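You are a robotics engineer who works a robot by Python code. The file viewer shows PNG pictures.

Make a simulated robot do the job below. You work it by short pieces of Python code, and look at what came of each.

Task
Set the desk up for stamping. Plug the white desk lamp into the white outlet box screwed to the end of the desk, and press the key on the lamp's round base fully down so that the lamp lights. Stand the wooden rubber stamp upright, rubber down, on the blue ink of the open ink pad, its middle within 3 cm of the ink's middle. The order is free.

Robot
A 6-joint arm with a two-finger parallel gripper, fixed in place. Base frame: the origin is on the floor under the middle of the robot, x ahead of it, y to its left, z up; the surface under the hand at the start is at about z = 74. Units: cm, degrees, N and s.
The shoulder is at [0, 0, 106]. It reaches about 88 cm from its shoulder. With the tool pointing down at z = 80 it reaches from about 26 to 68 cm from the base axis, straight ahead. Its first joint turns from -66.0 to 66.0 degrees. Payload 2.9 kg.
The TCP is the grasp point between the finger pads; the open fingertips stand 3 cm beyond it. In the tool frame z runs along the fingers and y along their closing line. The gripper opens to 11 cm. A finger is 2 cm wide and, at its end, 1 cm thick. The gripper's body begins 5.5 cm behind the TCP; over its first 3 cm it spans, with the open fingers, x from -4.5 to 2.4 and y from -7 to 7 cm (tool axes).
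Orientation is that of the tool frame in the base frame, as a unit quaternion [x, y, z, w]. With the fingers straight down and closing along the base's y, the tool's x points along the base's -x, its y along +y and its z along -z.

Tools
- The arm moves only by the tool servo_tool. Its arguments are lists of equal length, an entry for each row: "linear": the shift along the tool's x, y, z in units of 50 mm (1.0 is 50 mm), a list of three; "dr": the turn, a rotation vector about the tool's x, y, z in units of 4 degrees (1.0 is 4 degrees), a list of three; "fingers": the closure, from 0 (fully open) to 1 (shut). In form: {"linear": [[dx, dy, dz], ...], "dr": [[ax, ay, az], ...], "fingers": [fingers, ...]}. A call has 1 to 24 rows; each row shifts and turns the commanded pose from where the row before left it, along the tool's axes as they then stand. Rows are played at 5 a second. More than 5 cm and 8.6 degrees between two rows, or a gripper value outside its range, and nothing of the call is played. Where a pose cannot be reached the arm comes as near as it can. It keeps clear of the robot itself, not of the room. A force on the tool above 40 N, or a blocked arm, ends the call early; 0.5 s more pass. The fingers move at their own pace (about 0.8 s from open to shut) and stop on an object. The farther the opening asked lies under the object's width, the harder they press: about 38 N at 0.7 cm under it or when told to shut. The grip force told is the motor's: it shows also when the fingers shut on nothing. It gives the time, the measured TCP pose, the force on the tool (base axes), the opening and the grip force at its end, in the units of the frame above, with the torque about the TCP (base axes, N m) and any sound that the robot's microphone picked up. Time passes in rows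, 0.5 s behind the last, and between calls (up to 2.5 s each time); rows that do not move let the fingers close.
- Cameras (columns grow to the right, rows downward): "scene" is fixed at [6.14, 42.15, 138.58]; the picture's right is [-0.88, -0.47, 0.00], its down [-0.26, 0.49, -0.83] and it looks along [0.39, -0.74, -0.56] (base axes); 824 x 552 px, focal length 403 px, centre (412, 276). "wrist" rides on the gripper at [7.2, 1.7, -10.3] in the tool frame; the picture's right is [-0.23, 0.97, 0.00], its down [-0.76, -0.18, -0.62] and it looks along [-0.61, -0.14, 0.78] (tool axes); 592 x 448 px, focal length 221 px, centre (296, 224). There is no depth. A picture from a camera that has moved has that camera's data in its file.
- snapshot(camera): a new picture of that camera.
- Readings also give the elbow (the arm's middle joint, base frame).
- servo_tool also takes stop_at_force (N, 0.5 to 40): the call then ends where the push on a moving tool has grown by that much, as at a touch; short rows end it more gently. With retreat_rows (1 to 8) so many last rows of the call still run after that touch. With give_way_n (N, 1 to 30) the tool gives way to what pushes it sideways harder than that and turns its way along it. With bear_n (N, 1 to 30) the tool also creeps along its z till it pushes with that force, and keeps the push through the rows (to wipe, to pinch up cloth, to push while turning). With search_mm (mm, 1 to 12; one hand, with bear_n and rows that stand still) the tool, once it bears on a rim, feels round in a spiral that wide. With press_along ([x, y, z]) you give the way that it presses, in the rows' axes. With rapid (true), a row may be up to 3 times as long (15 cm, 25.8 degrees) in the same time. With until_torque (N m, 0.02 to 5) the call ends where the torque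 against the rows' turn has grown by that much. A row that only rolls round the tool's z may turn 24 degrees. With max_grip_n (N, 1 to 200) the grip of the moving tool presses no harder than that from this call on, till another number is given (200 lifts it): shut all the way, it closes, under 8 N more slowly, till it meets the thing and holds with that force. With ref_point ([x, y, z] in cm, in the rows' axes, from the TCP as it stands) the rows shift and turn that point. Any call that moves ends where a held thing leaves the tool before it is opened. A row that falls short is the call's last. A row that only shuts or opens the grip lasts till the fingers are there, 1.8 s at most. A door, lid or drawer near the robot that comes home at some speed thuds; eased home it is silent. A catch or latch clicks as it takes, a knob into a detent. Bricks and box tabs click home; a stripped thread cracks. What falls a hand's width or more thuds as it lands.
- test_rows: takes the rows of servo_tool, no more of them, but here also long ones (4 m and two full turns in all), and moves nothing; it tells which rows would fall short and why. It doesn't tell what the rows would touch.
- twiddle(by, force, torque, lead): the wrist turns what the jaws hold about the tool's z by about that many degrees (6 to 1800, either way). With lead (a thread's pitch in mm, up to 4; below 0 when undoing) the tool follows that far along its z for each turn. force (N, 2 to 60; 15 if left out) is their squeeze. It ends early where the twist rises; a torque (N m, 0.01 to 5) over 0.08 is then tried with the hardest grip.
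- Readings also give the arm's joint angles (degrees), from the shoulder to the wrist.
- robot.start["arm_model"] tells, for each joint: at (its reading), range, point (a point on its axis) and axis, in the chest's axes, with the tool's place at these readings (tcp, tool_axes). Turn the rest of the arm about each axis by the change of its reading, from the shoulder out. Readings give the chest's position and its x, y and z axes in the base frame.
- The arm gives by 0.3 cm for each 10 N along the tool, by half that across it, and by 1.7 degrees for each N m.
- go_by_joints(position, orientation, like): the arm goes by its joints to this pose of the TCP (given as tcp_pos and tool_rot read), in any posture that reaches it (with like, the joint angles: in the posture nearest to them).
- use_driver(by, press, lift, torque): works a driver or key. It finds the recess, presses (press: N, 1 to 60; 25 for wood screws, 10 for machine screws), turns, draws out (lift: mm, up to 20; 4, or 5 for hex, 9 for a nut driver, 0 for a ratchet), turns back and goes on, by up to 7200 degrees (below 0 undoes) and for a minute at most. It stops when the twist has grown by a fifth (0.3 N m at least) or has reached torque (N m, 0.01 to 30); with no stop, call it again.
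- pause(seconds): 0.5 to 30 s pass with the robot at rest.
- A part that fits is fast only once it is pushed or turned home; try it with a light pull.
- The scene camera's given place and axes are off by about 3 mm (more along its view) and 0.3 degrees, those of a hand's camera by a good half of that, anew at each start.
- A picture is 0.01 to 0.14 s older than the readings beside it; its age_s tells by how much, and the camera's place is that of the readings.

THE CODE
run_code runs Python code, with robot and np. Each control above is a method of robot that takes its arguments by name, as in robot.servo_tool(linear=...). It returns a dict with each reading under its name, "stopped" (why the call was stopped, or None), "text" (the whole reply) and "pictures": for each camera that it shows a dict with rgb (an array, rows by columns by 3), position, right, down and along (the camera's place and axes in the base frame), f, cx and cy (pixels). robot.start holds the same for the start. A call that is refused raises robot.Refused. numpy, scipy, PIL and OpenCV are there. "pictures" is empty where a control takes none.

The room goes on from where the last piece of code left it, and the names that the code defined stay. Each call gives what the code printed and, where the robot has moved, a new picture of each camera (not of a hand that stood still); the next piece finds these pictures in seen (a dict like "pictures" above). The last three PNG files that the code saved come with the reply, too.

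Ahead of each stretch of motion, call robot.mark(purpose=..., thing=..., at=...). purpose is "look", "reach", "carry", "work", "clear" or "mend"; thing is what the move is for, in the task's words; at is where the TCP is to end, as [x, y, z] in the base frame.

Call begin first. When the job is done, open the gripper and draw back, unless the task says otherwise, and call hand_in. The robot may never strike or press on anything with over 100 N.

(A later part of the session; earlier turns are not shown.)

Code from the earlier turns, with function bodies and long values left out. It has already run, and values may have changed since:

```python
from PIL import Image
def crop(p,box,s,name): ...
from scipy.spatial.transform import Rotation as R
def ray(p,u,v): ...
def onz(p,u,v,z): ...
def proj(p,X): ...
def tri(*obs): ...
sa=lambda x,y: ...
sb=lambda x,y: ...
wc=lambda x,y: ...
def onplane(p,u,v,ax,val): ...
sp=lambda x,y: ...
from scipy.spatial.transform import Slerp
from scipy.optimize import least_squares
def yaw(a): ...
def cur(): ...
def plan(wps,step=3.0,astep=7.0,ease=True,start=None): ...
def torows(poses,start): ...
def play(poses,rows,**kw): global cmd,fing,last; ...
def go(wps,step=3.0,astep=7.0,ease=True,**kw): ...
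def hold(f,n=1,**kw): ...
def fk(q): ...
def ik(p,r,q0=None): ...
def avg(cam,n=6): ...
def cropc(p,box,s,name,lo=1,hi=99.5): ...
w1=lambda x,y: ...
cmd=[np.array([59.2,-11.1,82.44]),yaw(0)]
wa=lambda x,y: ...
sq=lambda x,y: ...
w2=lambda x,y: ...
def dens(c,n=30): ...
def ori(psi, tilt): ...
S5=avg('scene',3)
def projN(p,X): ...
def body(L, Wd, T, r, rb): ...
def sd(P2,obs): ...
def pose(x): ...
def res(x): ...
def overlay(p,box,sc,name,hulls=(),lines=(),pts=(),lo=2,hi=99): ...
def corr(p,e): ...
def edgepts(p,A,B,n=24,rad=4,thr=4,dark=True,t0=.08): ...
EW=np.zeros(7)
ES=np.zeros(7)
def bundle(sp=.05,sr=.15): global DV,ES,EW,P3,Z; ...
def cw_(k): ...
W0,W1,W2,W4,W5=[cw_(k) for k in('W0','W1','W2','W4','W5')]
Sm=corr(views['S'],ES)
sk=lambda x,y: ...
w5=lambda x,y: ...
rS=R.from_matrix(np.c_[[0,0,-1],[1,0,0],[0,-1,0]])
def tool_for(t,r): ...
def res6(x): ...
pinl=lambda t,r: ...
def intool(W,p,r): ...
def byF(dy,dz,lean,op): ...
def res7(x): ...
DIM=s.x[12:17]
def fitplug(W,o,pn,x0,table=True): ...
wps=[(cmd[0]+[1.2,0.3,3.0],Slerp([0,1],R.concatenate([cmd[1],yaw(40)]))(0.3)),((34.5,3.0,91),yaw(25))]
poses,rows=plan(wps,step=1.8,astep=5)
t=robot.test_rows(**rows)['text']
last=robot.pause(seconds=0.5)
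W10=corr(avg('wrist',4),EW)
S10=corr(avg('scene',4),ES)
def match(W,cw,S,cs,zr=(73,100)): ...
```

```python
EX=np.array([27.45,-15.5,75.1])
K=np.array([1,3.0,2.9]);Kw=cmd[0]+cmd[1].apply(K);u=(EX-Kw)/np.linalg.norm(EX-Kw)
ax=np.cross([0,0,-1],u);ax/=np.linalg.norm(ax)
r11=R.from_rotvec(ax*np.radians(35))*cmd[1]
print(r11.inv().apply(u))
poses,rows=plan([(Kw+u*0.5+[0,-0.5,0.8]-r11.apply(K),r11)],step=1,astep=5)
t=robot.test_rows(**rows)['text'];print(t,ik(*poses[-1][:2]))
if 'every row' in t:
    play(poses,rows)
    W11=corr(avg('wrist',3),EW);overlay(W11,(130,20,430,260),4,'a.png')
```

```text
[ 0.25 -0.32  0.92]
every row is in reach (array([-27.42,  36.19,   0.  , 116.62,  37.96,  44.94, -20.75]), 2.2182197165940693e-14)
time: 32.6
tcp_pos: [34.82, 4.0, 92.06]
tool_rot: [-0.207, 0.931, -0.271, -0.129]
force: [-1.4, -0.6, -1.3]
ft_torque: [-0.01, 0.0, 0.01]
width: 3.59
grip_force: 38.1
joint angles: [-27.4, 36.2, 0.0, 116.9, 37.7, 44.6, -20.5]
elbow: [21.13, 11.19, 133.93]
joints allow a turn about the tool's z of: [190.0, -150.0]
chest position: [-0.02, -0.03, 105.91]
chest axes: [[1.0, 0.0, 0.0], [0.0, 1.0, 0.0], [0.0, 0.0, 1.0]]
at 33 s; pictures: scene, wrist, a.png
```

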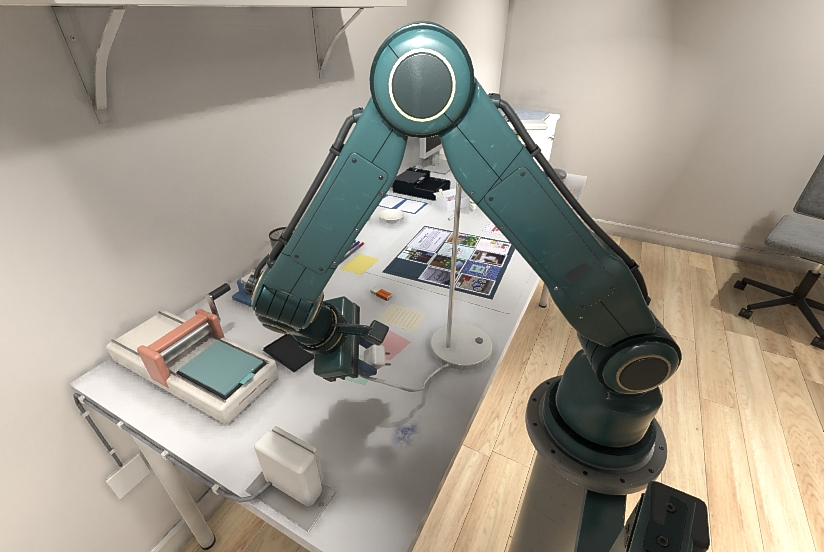

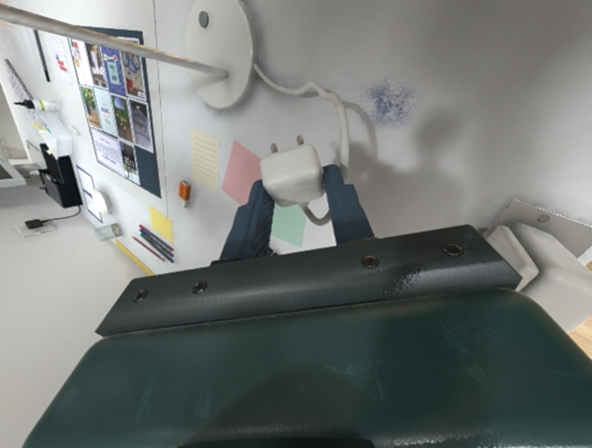

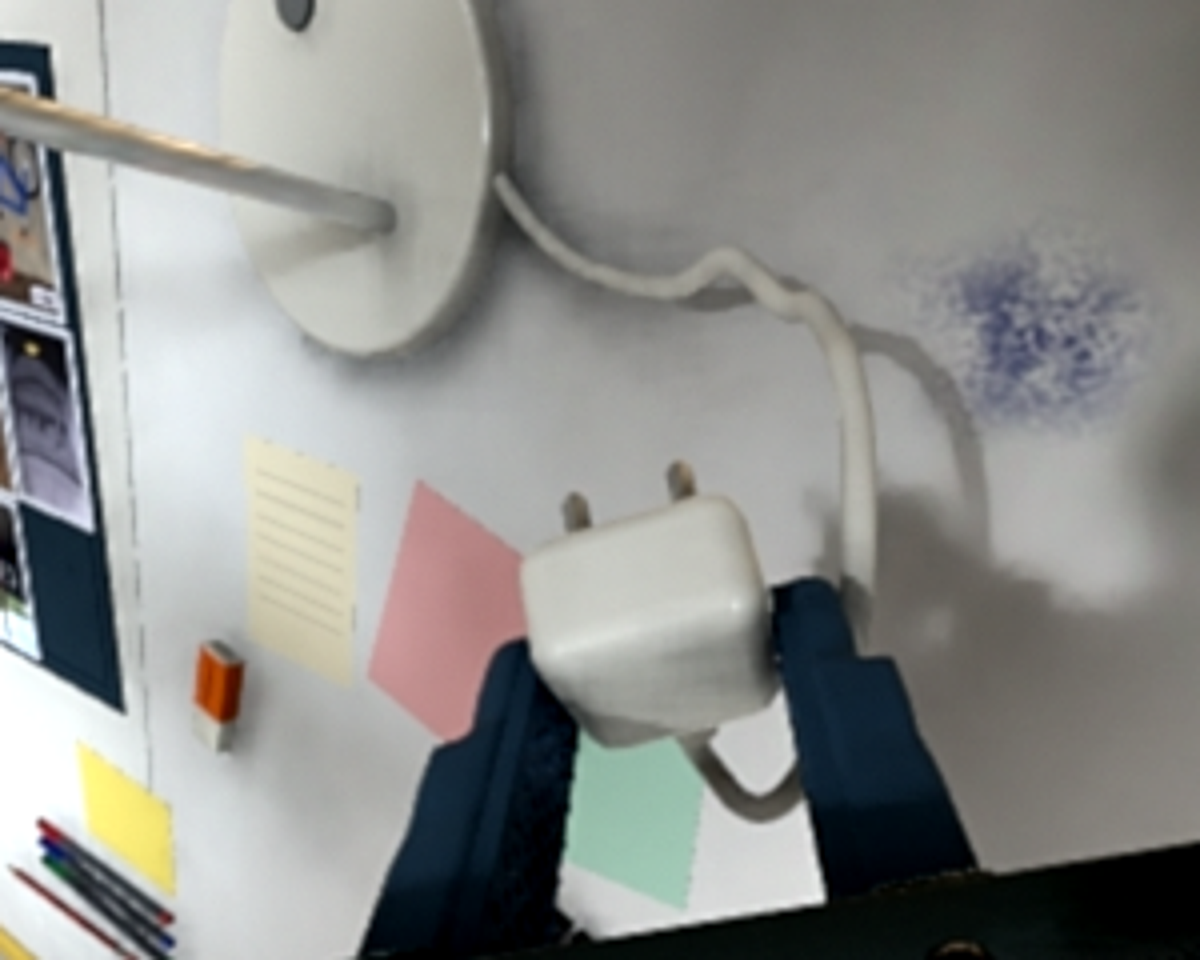

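```python
S11=corr(avg('scene',4),ES)
overlay(S11,(335,335,455,410),10,'b.png')
overlay(W11,(270,130,390,250),8,'a.png')
print('key',tri((W11,204,19.5),sa(1037,201)))
```

```text
key (array([ 23.86, -24.56,  76.19]), [0.04, 0.04])
at 33 s; pictures: b.png, a.png
```

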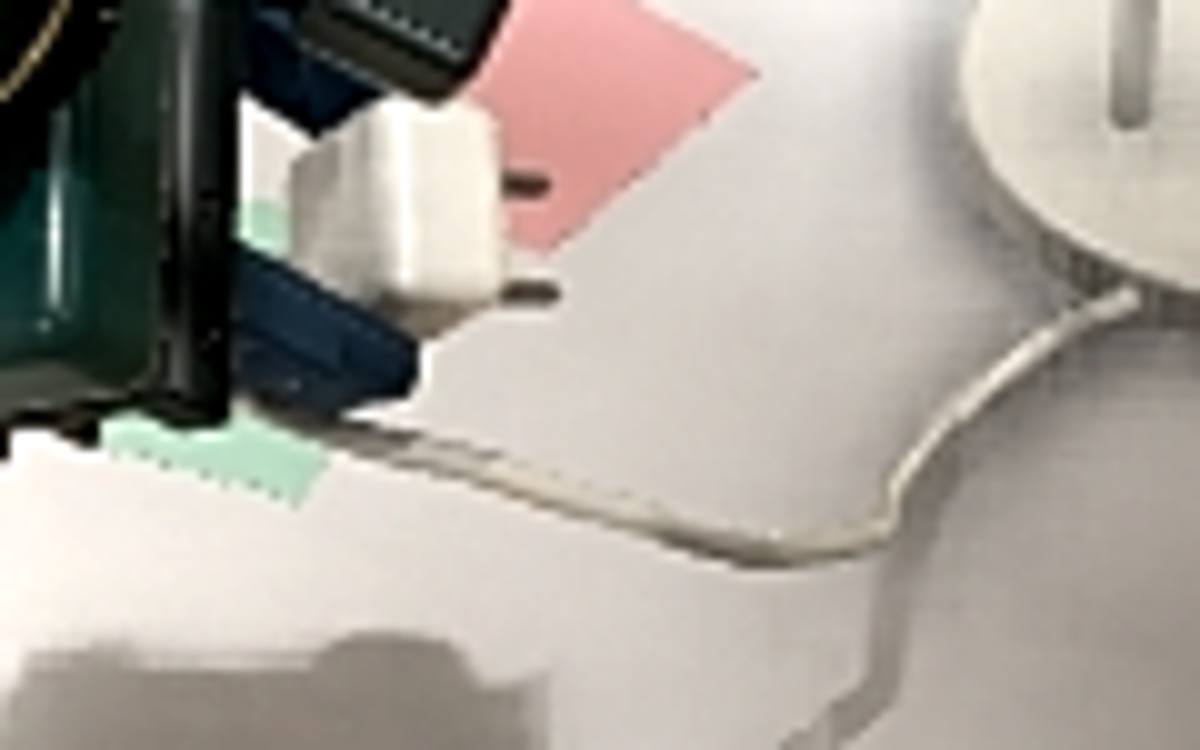

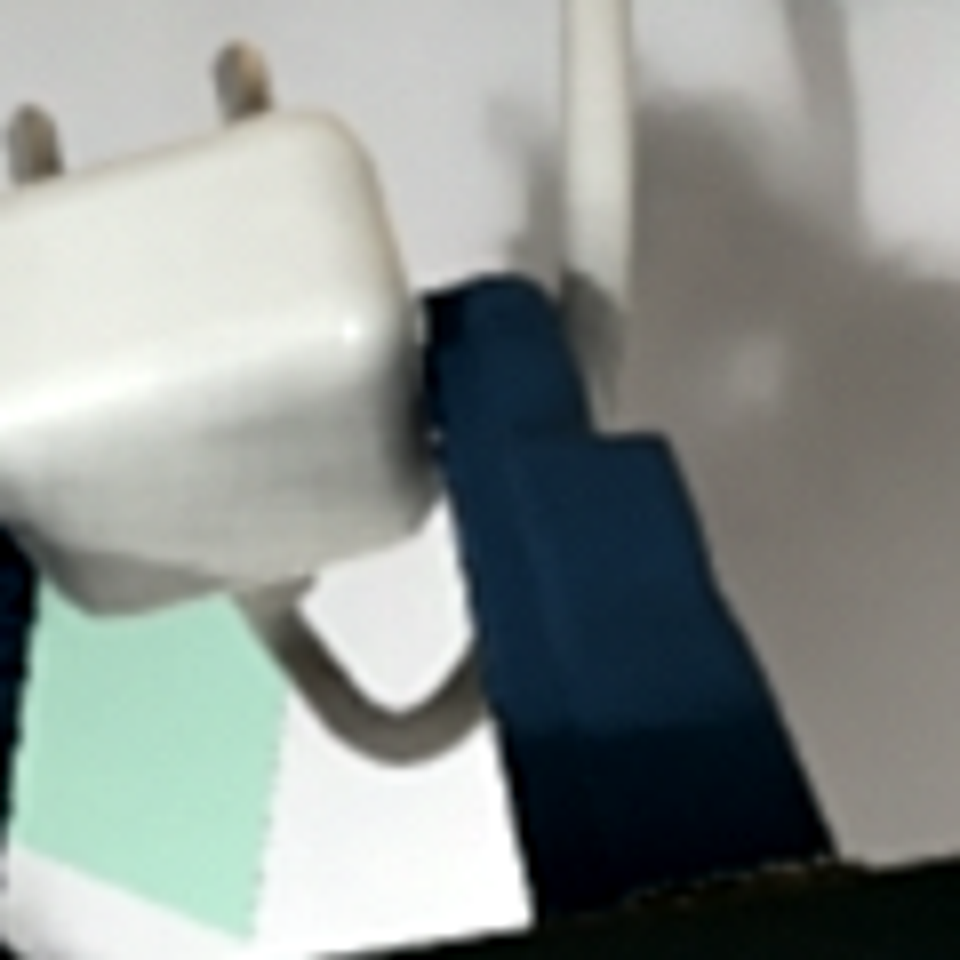

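```python
match(W11,np.array([(855,620),(860,560),(858,480),(852,400),(830,325),(780,300),(725,260),(660,288),(580,262),(500,180)])/4+[130,20],S11,np.array([(240,405),(330,432),(450,465),(560,500),(680,538),(770,555),(880,530),(910,470),(1000,380),(1130,298)])/10+[335,335])
overlay(W11,(250,125,345,220),11,'a.png')
overlay(S11,(355,335,400,378),24,'b.png')
overlay(W10,(375,150,475,250),10,'c.png')
```

```text
[343.75 175.  ] [(1.4, array([33.03,  4.47, 87.23]), 'tool', array([-0.27,  3.35,  3.92]))]
[345. 160.] [(1.9, array([32.11,  4.09, 86.95]), 'tool', array([0.55, 3.61, 4.49]))]
[344.5 140. ] [(2.6, array([31.02,  3.32, 86.13]), 'tool', array([1.47, 3.88, 5.73]))]
[343. 120.] [(3.4, array([29.89,  2.34, 85.06]), 'tool', array([2.4 , 4.13, 7.29]))]
[337.5  101.25] [(4.3, array([28.82,  0.72, 83.27]), 'tool', array([3.22, 4.19, 9.8 ]))]
[325.  95.] [(5.2, array([28.58, -1.8 , 80.6 ]), 'tool', array([ 3.29,  3.56, 13.43]))]
[311.25  85.  ] [(6.1, array([28.01, -4.53, 78.77]), 'tool', array([ 4.  ,  2.55, 16.53]))]
[295.  92.] [(6.9, array([29.03, -7.82, 76.38]), 'tool', array([ 3.3 ,  0.65, 20.19]))]
[275.   85.5] [(7.9, array([ 28.96, -11.82,  75.11]), 'tool', array([ 4.18, -1.82, 23.48]))]
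[255.  65.] [(9.0, array([ 27.37, -15.04,  75.57]), 'tool', array([ 6.76, -3.77, 25.1 ]))]
at 33 s; pictures: a.png, b.png, c.png
```

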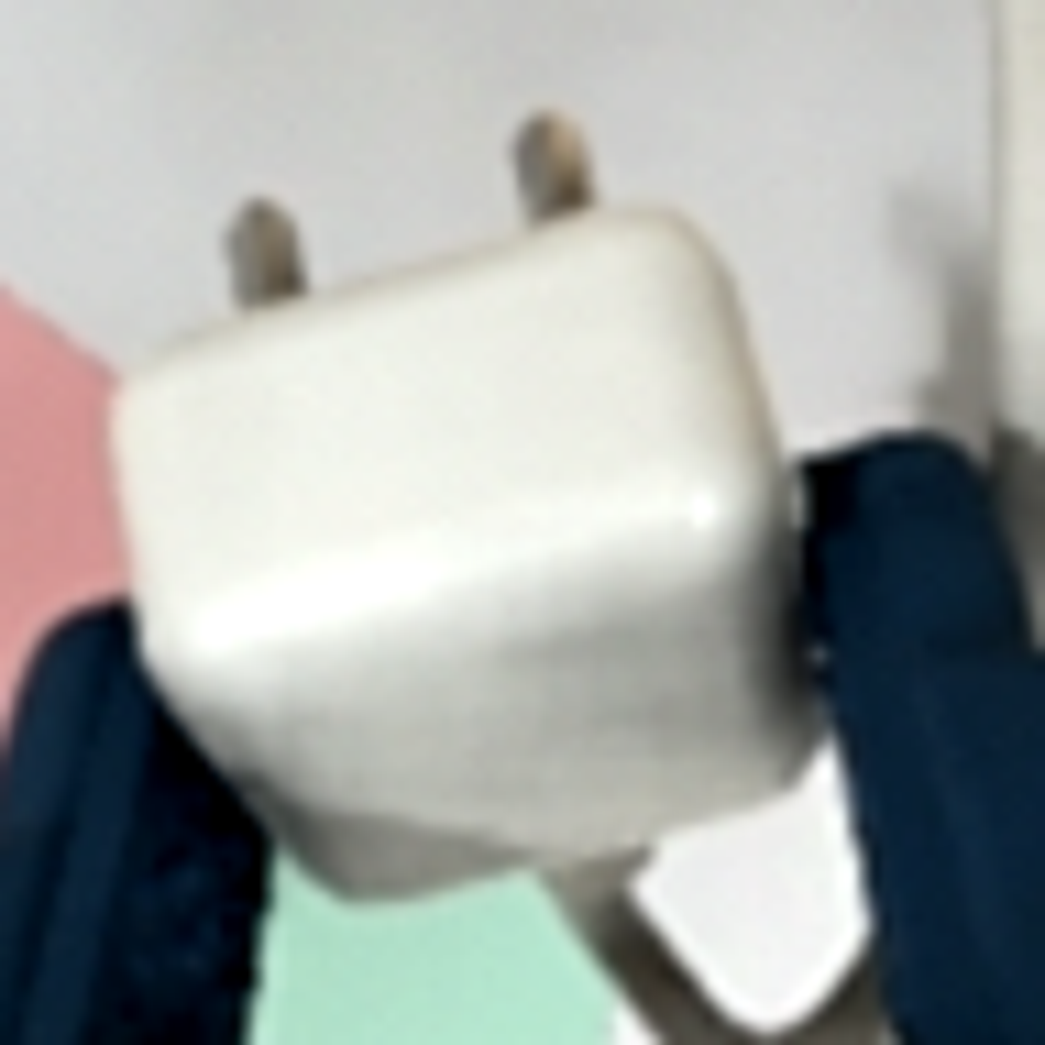

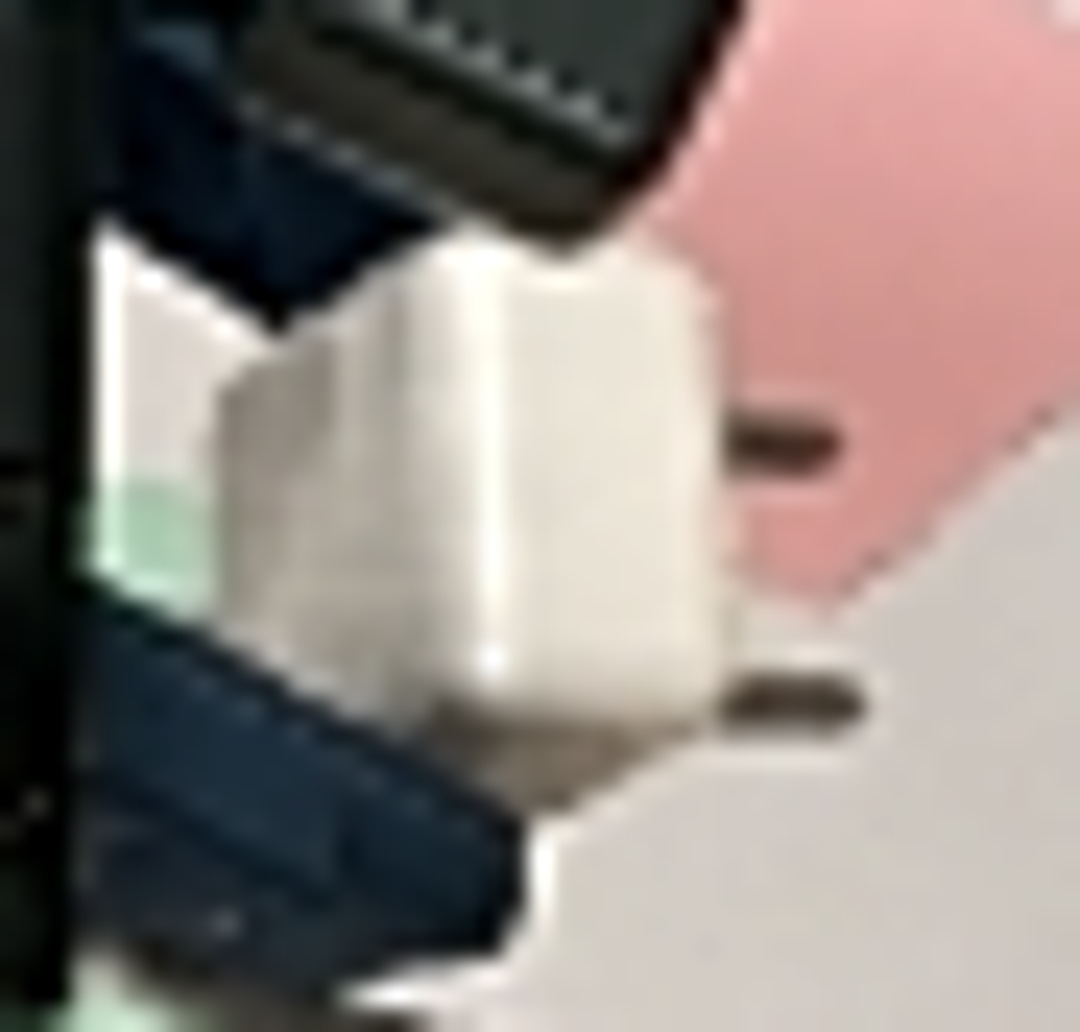

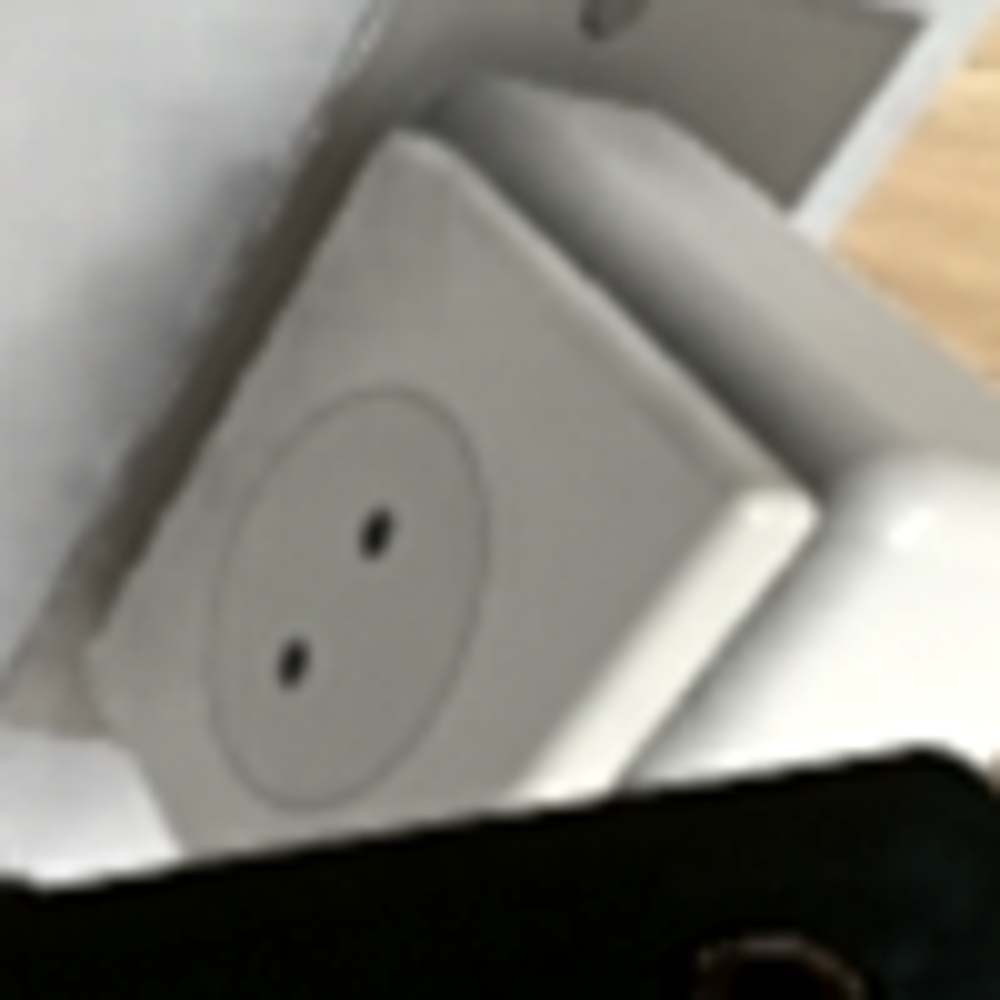

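```python
o11=np.array([(112,410),(135,370),(200,330),(330,287),(500,235),(640,203),(690,222),(735,300),(780,460),(815,740),(790,790),(670,832),(500,878),(370,907),(320,885),(270,835),(200,735),(140,650),(122,530)])/11+[250,125]
pins11=np.array([(262,235),(548,148)])/11+[250,125]
os11=np.array([(218,420),(218,580),(245,370),(340,298),(440,238),(660,240),(715,300),(725,550),(725,700),(640,775),(560,818)])/24+[355,335]
ps11=np.array([(808,445),(835,703)])/24+[355,335]
def f11(x,D=None):
    t,r=pose(x);D=x[8:13];pl=x[13];B=t+r.apply(body(*D));tips=t+r.apply([[0,-.95,-pl+.2],[0,.95,-pl+.2]])
    wt=cur()[1].inv().apply(r.apply([0,1,0]))
    return np.r_[sd(projN(W11,B),o11),2*(projN(W11,tips)-pins11).ravel(),sd(projN(S11,B)+x[6:8],os11),2*(projN(S11,tips)+x[6:8]-ps11).ravel(),x[6:8]/1.5,(D-DIM)/.1,(pl-2.0)/.2,wt[[0,2]]/.05]
p,r=cur();r0=r*R.from_matrix([[-.85,0,-.53],[0,1,0],[.53,0,-.85]])
s=least_squares(f11,np.r_[p+r.apply([.8,0,3.3]),r0.as_euler('ZYX',degrees=True),0,0,DIM,2.0]);print(s.x,np.abs(s.fun).max(),s.cost)
t11,r11p=pose(s.x);tH=r.inv().apply(t11-p);rH=r.inv()*r11p;DIM=s.x[8:13];PL=s.x[13]
print(tH,'\n',rH.as_matrix().round(3),np.degrees(np.arctan2(rH.as_matrix()[2,0],-rH.as_matrix()[0,0])))
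print('vs cmd',cmd[1].inv().apply(t11-cmd[0]))
H1=tri((W10,375+37.6,150+53.3),(W0,575.8,41));H2=tri((W10,375+29.2,150+66.4),(W0,569.8,55.4));print(H1,H2)
for y in(17.1,17.3):print(onplane(W10,412.6,203.3,1,y),onplane(W10,404.2,216.4,1,y))
RE=tH+rH.apply([3.43,0,1.15])
def byRE(X,r): return (np.array(X)-r.apply(RE),r)
print(cmd[0]+cmd[1].apply(RE))
wps=[byRE((35.2,4.0,86.8),R.from_rotvec(ax*np.radians(24))*yaw(-45)),byRE((35.8,7.0,84.5),yaw(-95))]
poses,rows=plan(wps,step=1.5,astep=7)
for p,r,f in poses[::2]:
    e=p+r.apply(RE);print(np.linalg.norm(EX-e).round(1),r.inv().apply((EX-e)/np.linalg.norm(EX-e)))
t=robot.test_rows(**rows)['text'];print(t,len(poses))
if 'every row' in t:
    play(poses,rows,stop_at_force=7)
    S12=corr(avg('scene',3),ES);overlay(S12,(300,300,480,450),6,'b.png')
```

```text
[ 33.23   1.64  89.62  -5.31  50.35 -47.27  -0.88   0.2    3.99   3.51
   2.01   0.66   0.4    2.16] 0.9183899548317038 3.259160208823346
[1.29 0.02 3.52] 
 [[-0.81  0.05 -0.58]
 [ 0.01  1.    0.06]
 [ 0.58  0.04 -0.81]] 35.65055012159497
vs cmd [1.33 0.   3.49]
(array([37.98, 16.92, 80.19]), [0.01, 0.01]) (array([39.89, 16.94, 80.18]), [0.0, 0.0])
[38.11 17.1  79.96] [40.02 17.1  79.96]
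[38.24 17.3  79.69] [40.18 17.3  79.69]
[36.1   2.23 87.43]
23.3 [ 0.37 -0.21  0.91]
23.5 [ 0.31 -0.32  0.89]
23.6 [ 0.21 -0.43  0.88]
23.8 [ 0.09 -0.51  0.85]
23.9 [-0.05 -0.56  0.83]
24.0 [-0.19 -0.57  0.8 ]
24.2 [-0.41 -0.56  0.72]
24.6 [-0.6  -0.5   0.62]
25.1 [-0.77 -0.4   0.5 ]
25.6 [-0.88 -0.28  0.39]
every row is in reach 20
time: 37.2
tcp_pos: [35.8, 9.04, 89.12]
tool_rot: [0.738, 0.674, 0.0, -0.002]
force: [-0.4, -1.5, -0.9]
ft_torque: [-0.08, 0.03, 0.02]
width: 3.59
grip_force: 37.9
joint angles: [-14.1, 30.3, 0.0, 124.5, -0.3, 25.3, 109.4]
elbow: [20.24, 5.2, 136.04]
joints allow a turn about the tool's z of: [60.0, -280.0]
chest position: [-0.02, -0.03, 105.91]
chest axes: [[1.0, 0.0, 0.0], [0.0, 1.0, 0.0], [0.0, 0.0, 1.0]]
at 37 s; pictures: scene, wrist, b.png
```

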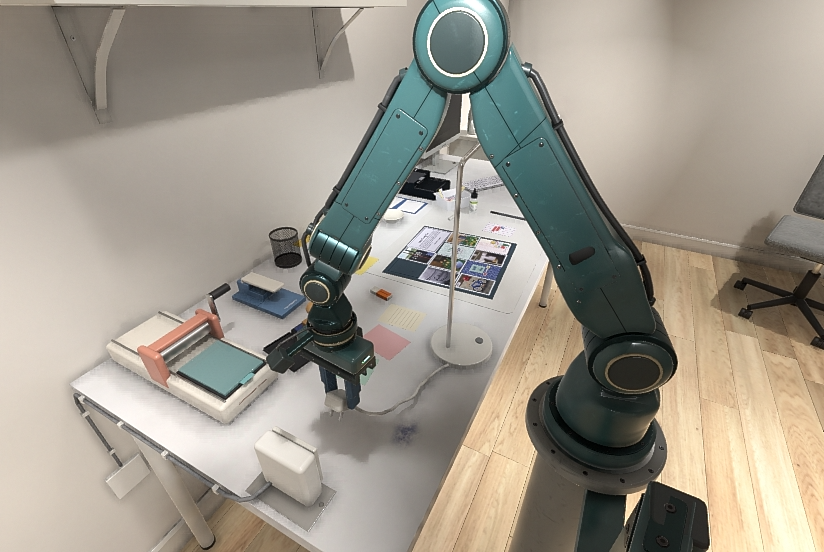

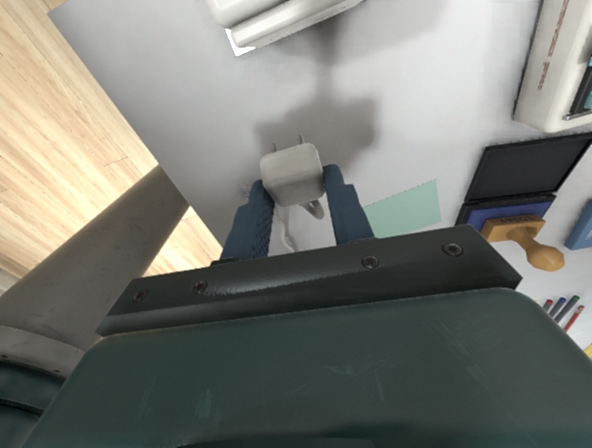

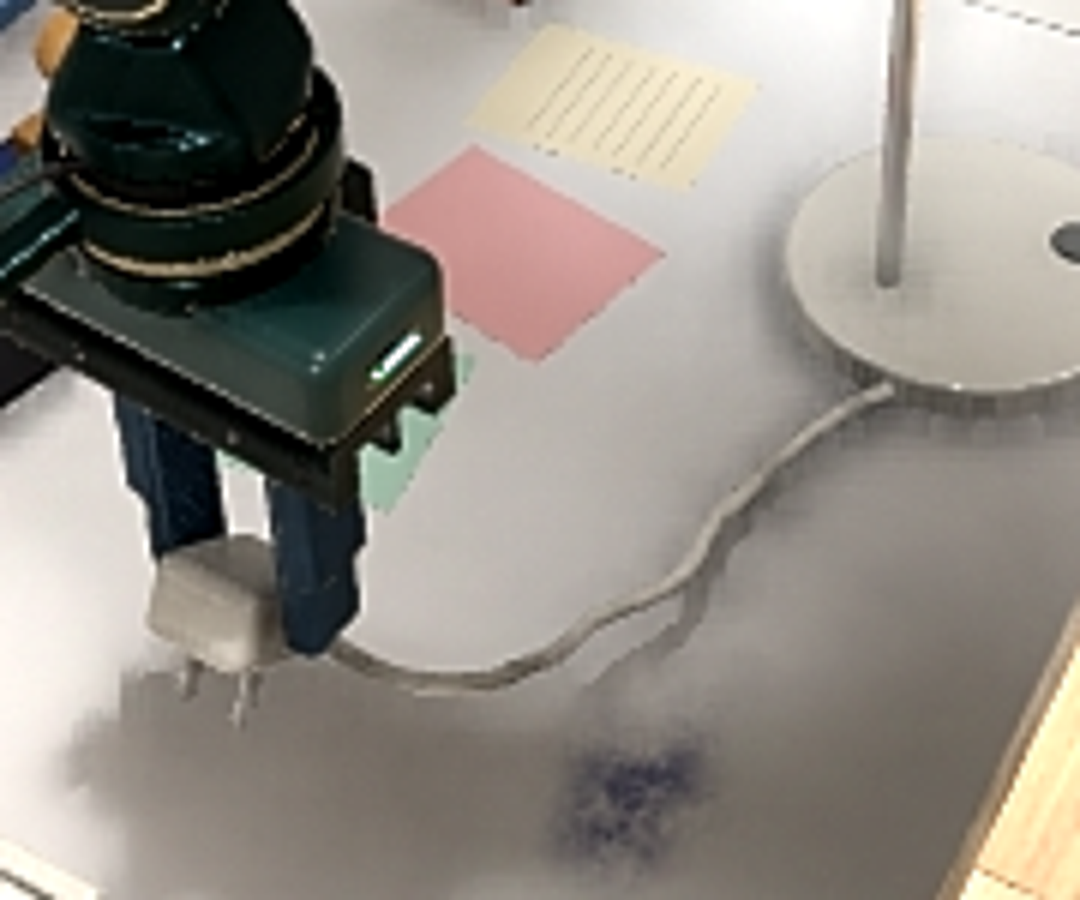

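```python
W12=corr(avg('wrist',5),EW);overlay(W12,(250,170,350,265),10,'a.png',lo=10)
overlay(S12,(315,380,385,430),15,'b.png')
p,r=cur();t12=p+r.apply(tH);r12=r*rH
overlay(S12,(315,380,365,430),20,'c.png',[t12+r12.apply(body(*DIM))],pinl(t12,r12),[p+r.apply(RE)])
```

```text
at 37 s; pictures: a.png, b.png, c.png
```

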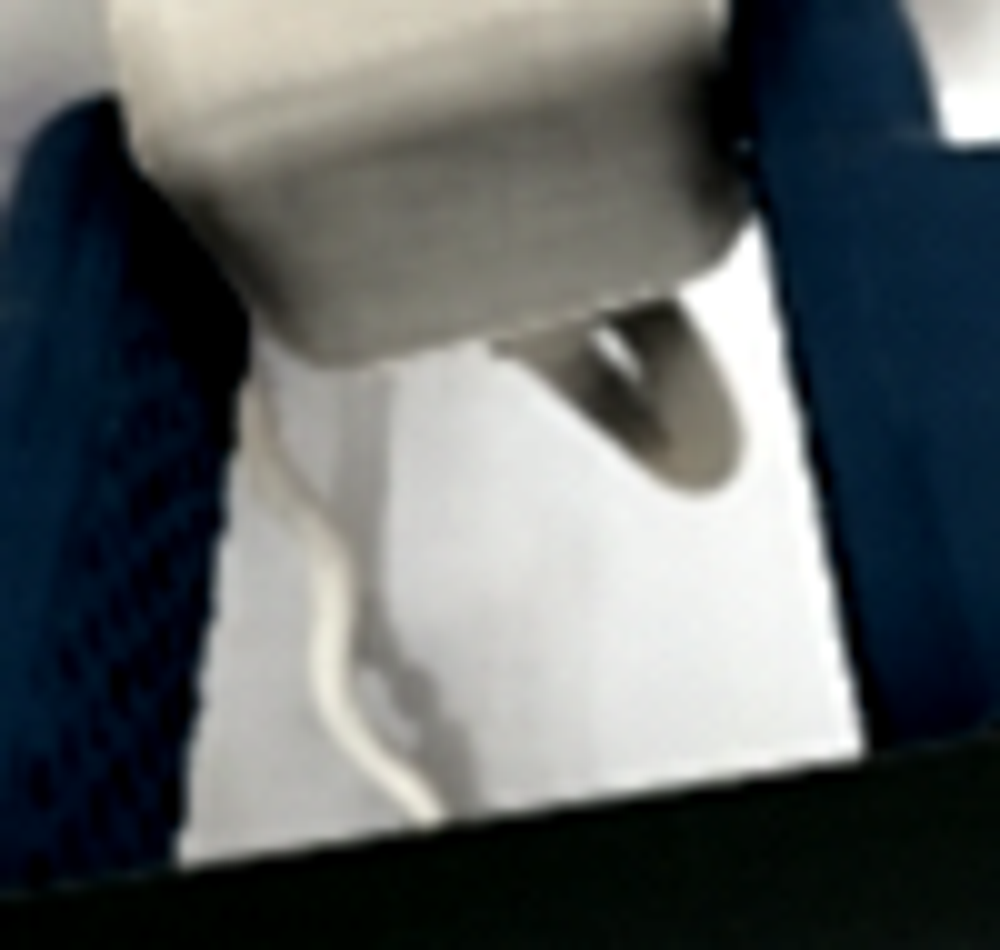

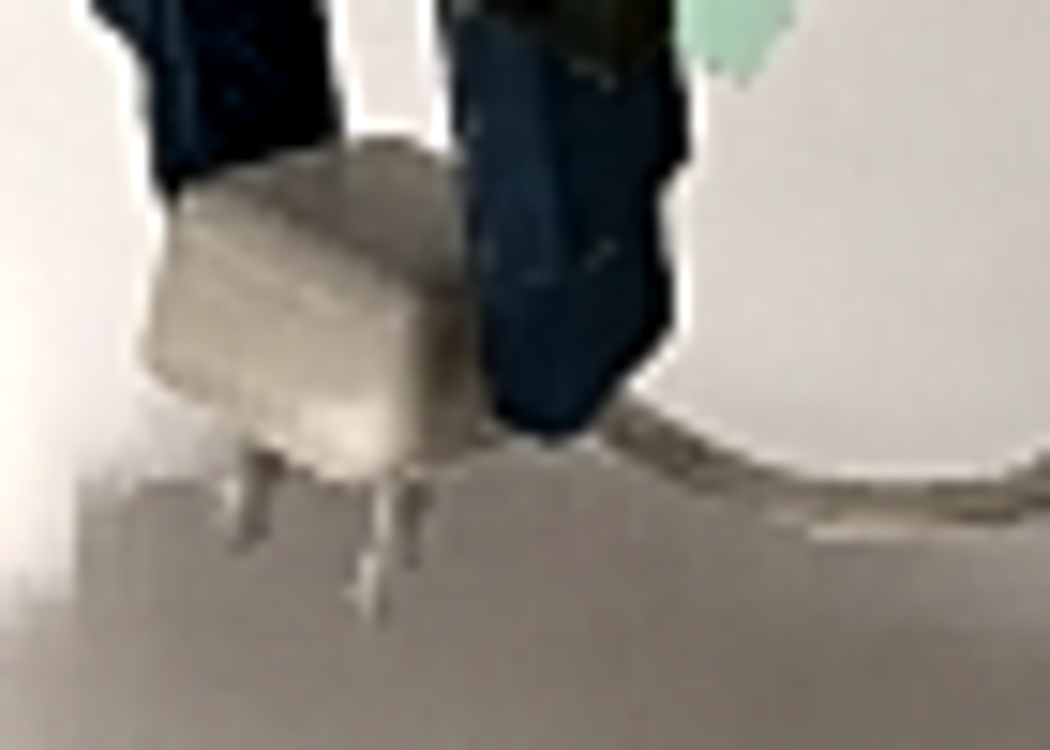

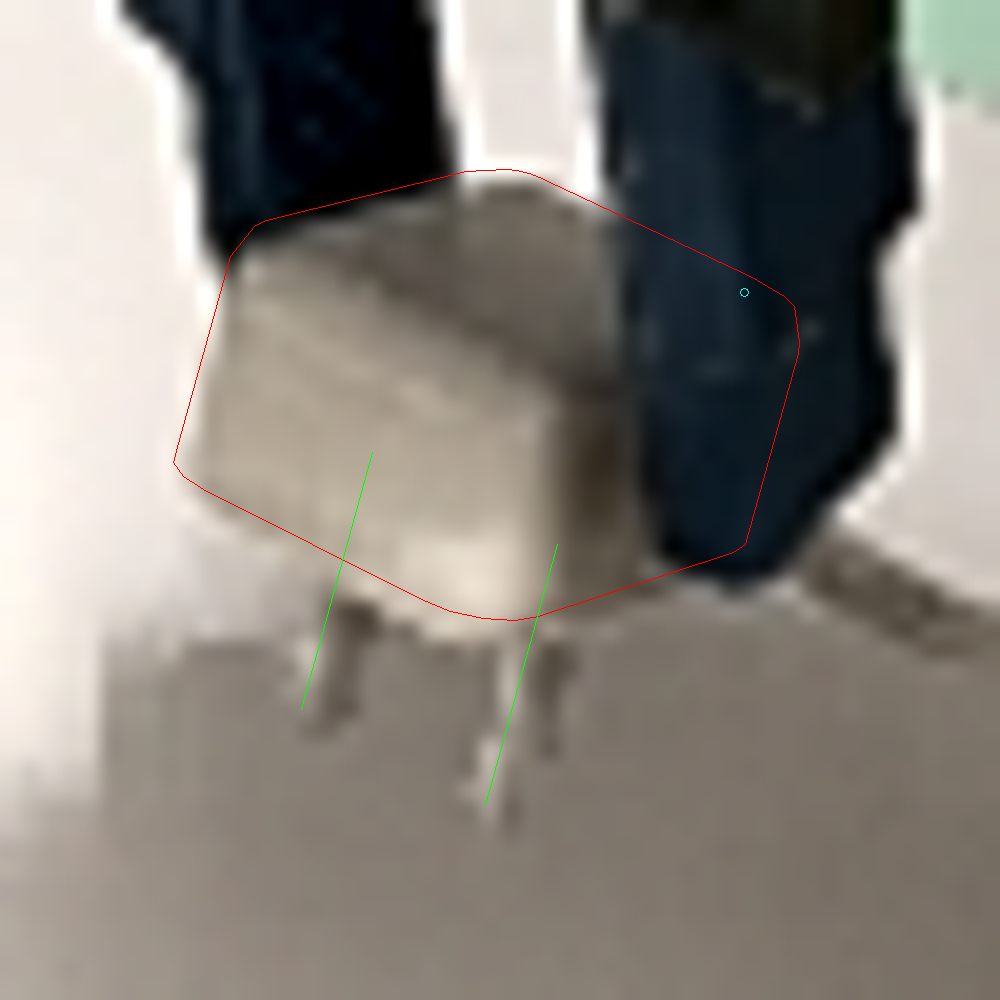

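```python
def byPlug(t,r):
    rt=r*rH.inv();return (np.array(t,float)-rt.apply(tH),rt)
SK=np.array([38.95,17.05,80.1])
A=byPlug(SK+[0,-4.2,0],rS);print(A[0],ik(*A))
tnow=cmd[0]+cmd[1].apply(tH);rnow=cmd[1]*rH;print(tnow)
mid=byPlug((37.8,12.2,83.8),Slerp([0,1],R.concatenate([rnow,rS]))(0.55))
poses,rows=plan([mid,A],step=1.2,astep=5)
t=robot.test_rows(**rows)['text'];print(t,len(poses))
if 'every row' in t:
    play(poses,rows,stop_at_force=7)
    W13=corr(avg('wrist',5),EW);overlay(W13,(200,40,400,250),5,'a.png')
    S13=corr(avg('scene',3),ES);overlay(S13,(250,320,480,490),5,'b.png')
```

```text
[38.73  9.25 81.1 ] (array([ 17.83,  60.73,   0.  , 115.52, -54.13,  14.24,  85.21]), 2.268987325371966e-14)
[35.99 10.45 85.57]
every row is in reach 13
time: 41.4
tcp_pos: [38.61, 8.98, 81.06]
tool_rot: [0.651, 0.606, 0.33, -0.316]
force: [-2.0, -4.9, -0.1]
ft_torque: [-0.31, 0.07, 0.09]
width: 3.51
grip_force: 38.3
joint angles: [18.3, 60.8, 0.0, 115.9, -54.0, 14.1, 84.7]
elbow: [31.81, -10.45, 121.4]
joints allow a turn about the tool's z of: [80.0, -250.0]
chest position: [-0.02, -0.04, 105.91]
chest axes: [[1.0, 0.0, 0.0], [0.0, 1.0, 0.0001], [0.0, -0.0001, 1.0]]
at 41 s; pictures: scene, wrist, a.png, b.png
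```

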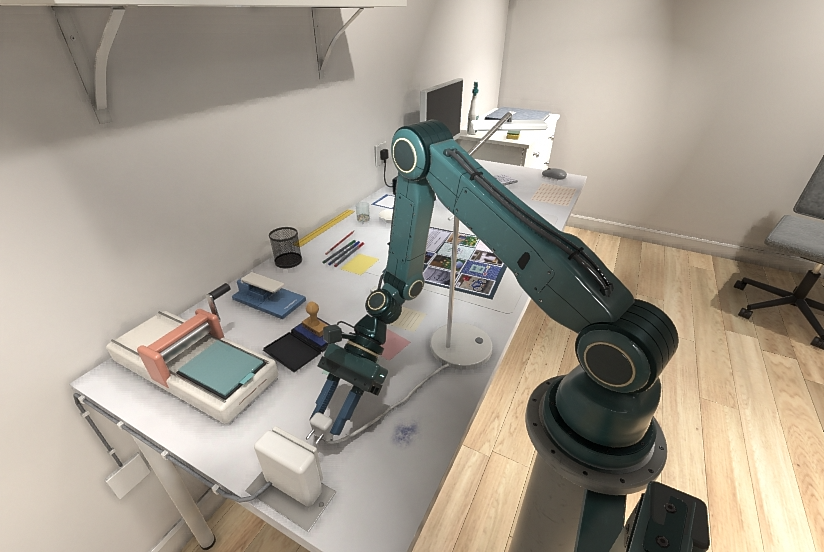

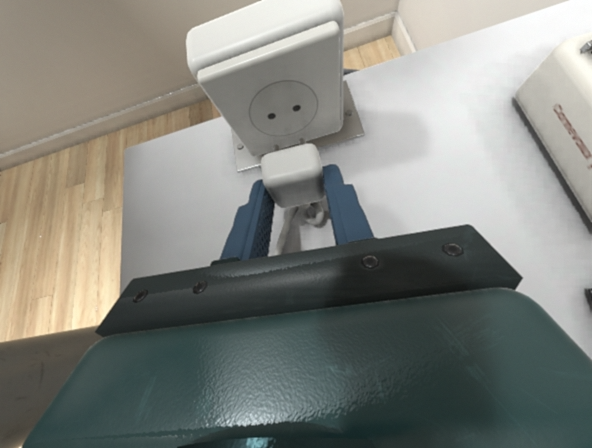

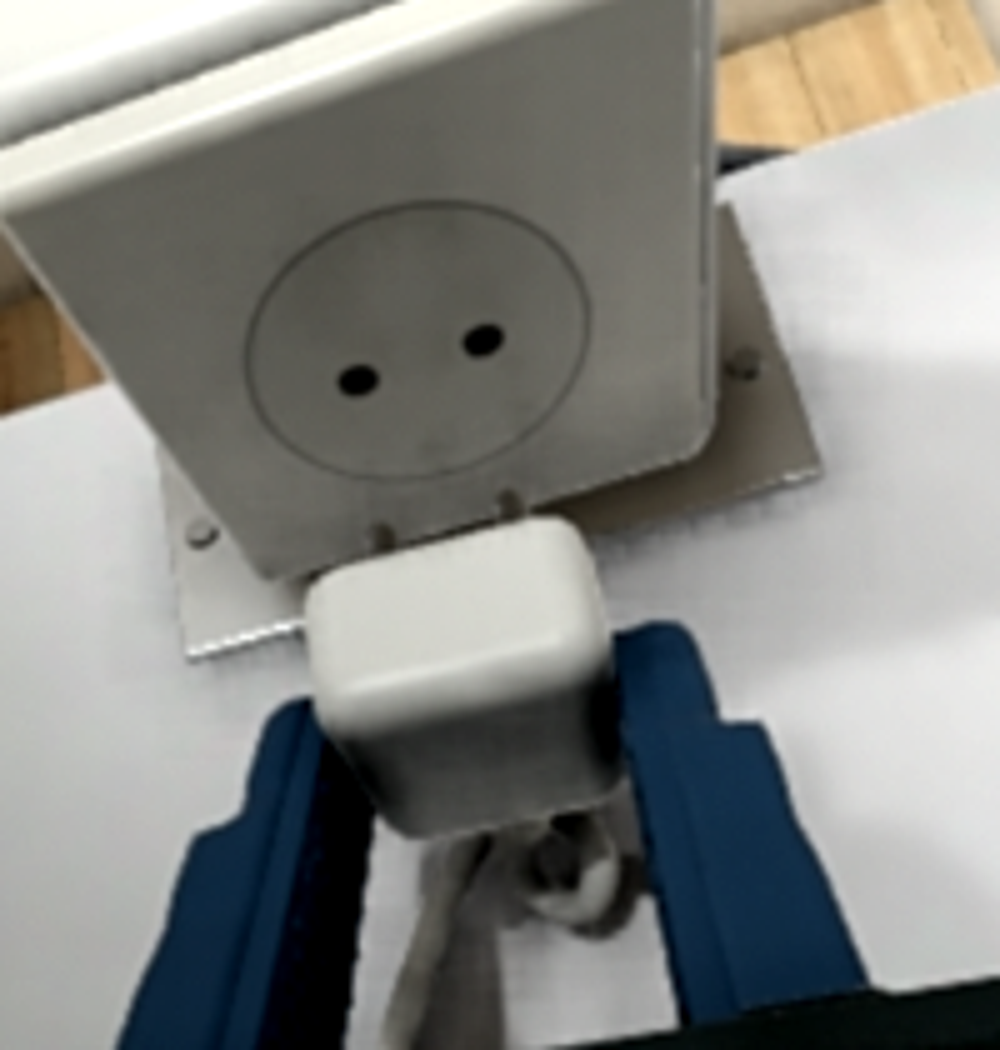

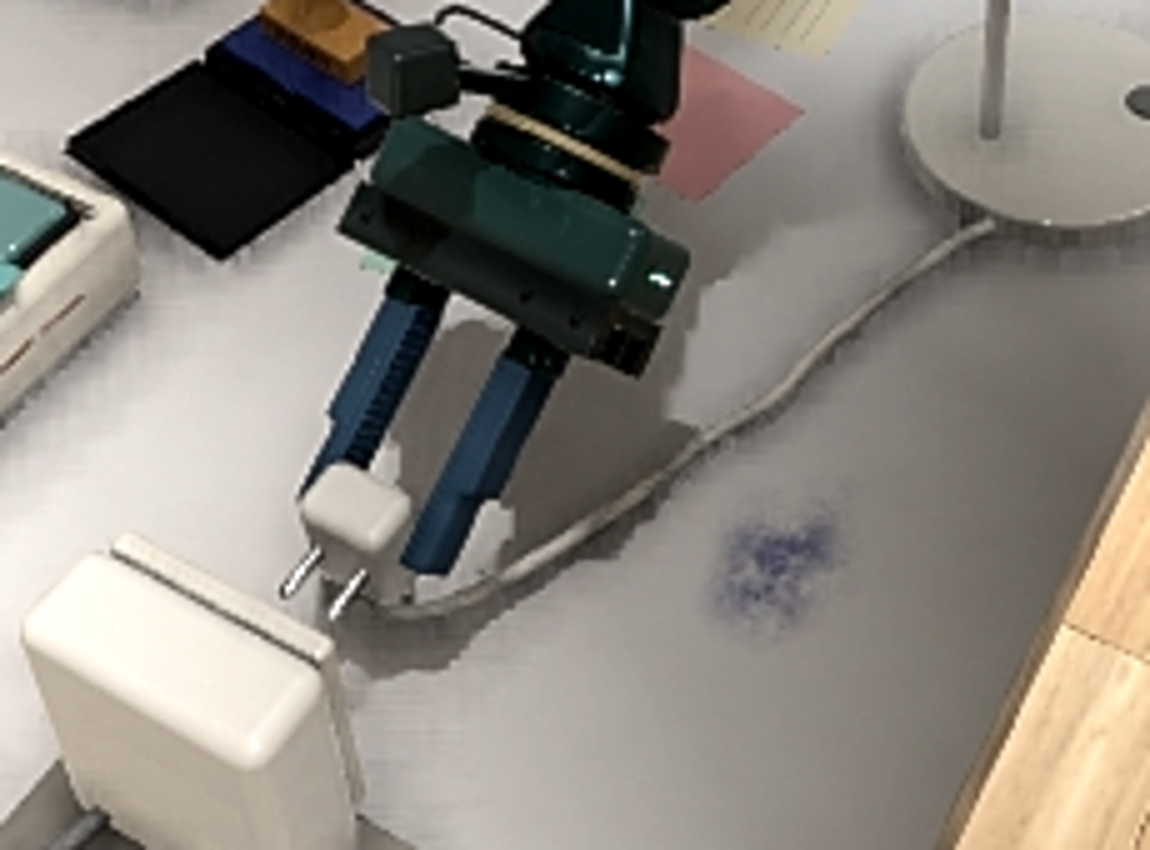

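```python
FIT13=(W13,S13,cur())
u=np.array([9.0,27,16.0]);u/=np.linalg.norm(u)
rv=ori(-108,0)
print(rv.inv().apply(-u),rH.apply([1,0,0]))
end=byRE(EX+u*33.5,rv)
robot.mark(purpose='mend',thing="white desk lamp's plug and lead",at=end[0].round(1).tolist())
wps=[byRE((37.2,9.3,82.0),Slerp([0,1],R.concatenate([cmd[1],rv]))(0.5)),byRE(EX+u*27.5,rv)]
poses,rows=plan(wps,step=1.8,astep=7)
for p,r,f in poses: print(np.linalg.norm(EX-p-r.apply(RE)).round(1),p+r.apply(tH+rH.apply([0,0,-PL])))
t=robot.test_rows(**rows)['text'];print(t,len(poses))
if 'every row' in t:
    play(poses,rows)
    W14=corr(avg('wrist',3),EW);overlay(W14,(230,110,390,270),6,'a.png')
    S14=corr(avg('scene',3),ES);overlay(S14,(280,280,480,450),5,'b.png')
```

```text
[-0.87 -0.01  0.49] [-0.81  0.01  0.58]
29.4 [38.87 14.94 80.38]
29.0 [38.73 14.79 80.9 ]
28.5 [38.51 14.55 81.62]
28.0 [38.27 14.27 82.36]
27.7 [38.   13.94 83.14]
27.4 [37.72 13.58 83.96]
27.2 [37.4  13.18 84.82]
27.2 [37.07 12.76 85.73]
27.2 [36.7  12.33 86.7 ]
27.4 [36.41 11.99 87.46]
27.5 [36.25 11.8  87.89]
every row is in reach 11
time: 44.1
tcp_pos: [35.53, 9.15, 93.09]
tool_rot: [0.809, 0.588, 0.001, -0.004]
force: [-0.6, -0.4, -1.3]
ft_torque: [0.01, 0.03, 0.03]
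width: 3.51
grip_force: 37.7
joint angles: [-14.2, 24.2, 0.0, 124.0, -0.5, 31.9, 122.3]
elbow: [16.88, 4.17, 138.38]
joints allow a turn about the tool's z of: [50.0, -290.0]
chest position: [-0.02, -0.03, 105.91]
chest axes: [[1.0, 0.0, 0.0], [0.0, 1.0, 0.0], [0.0, 0.0, 1.0]]
at 44 s; pictures: scene, wrist, a.png, b.png
```

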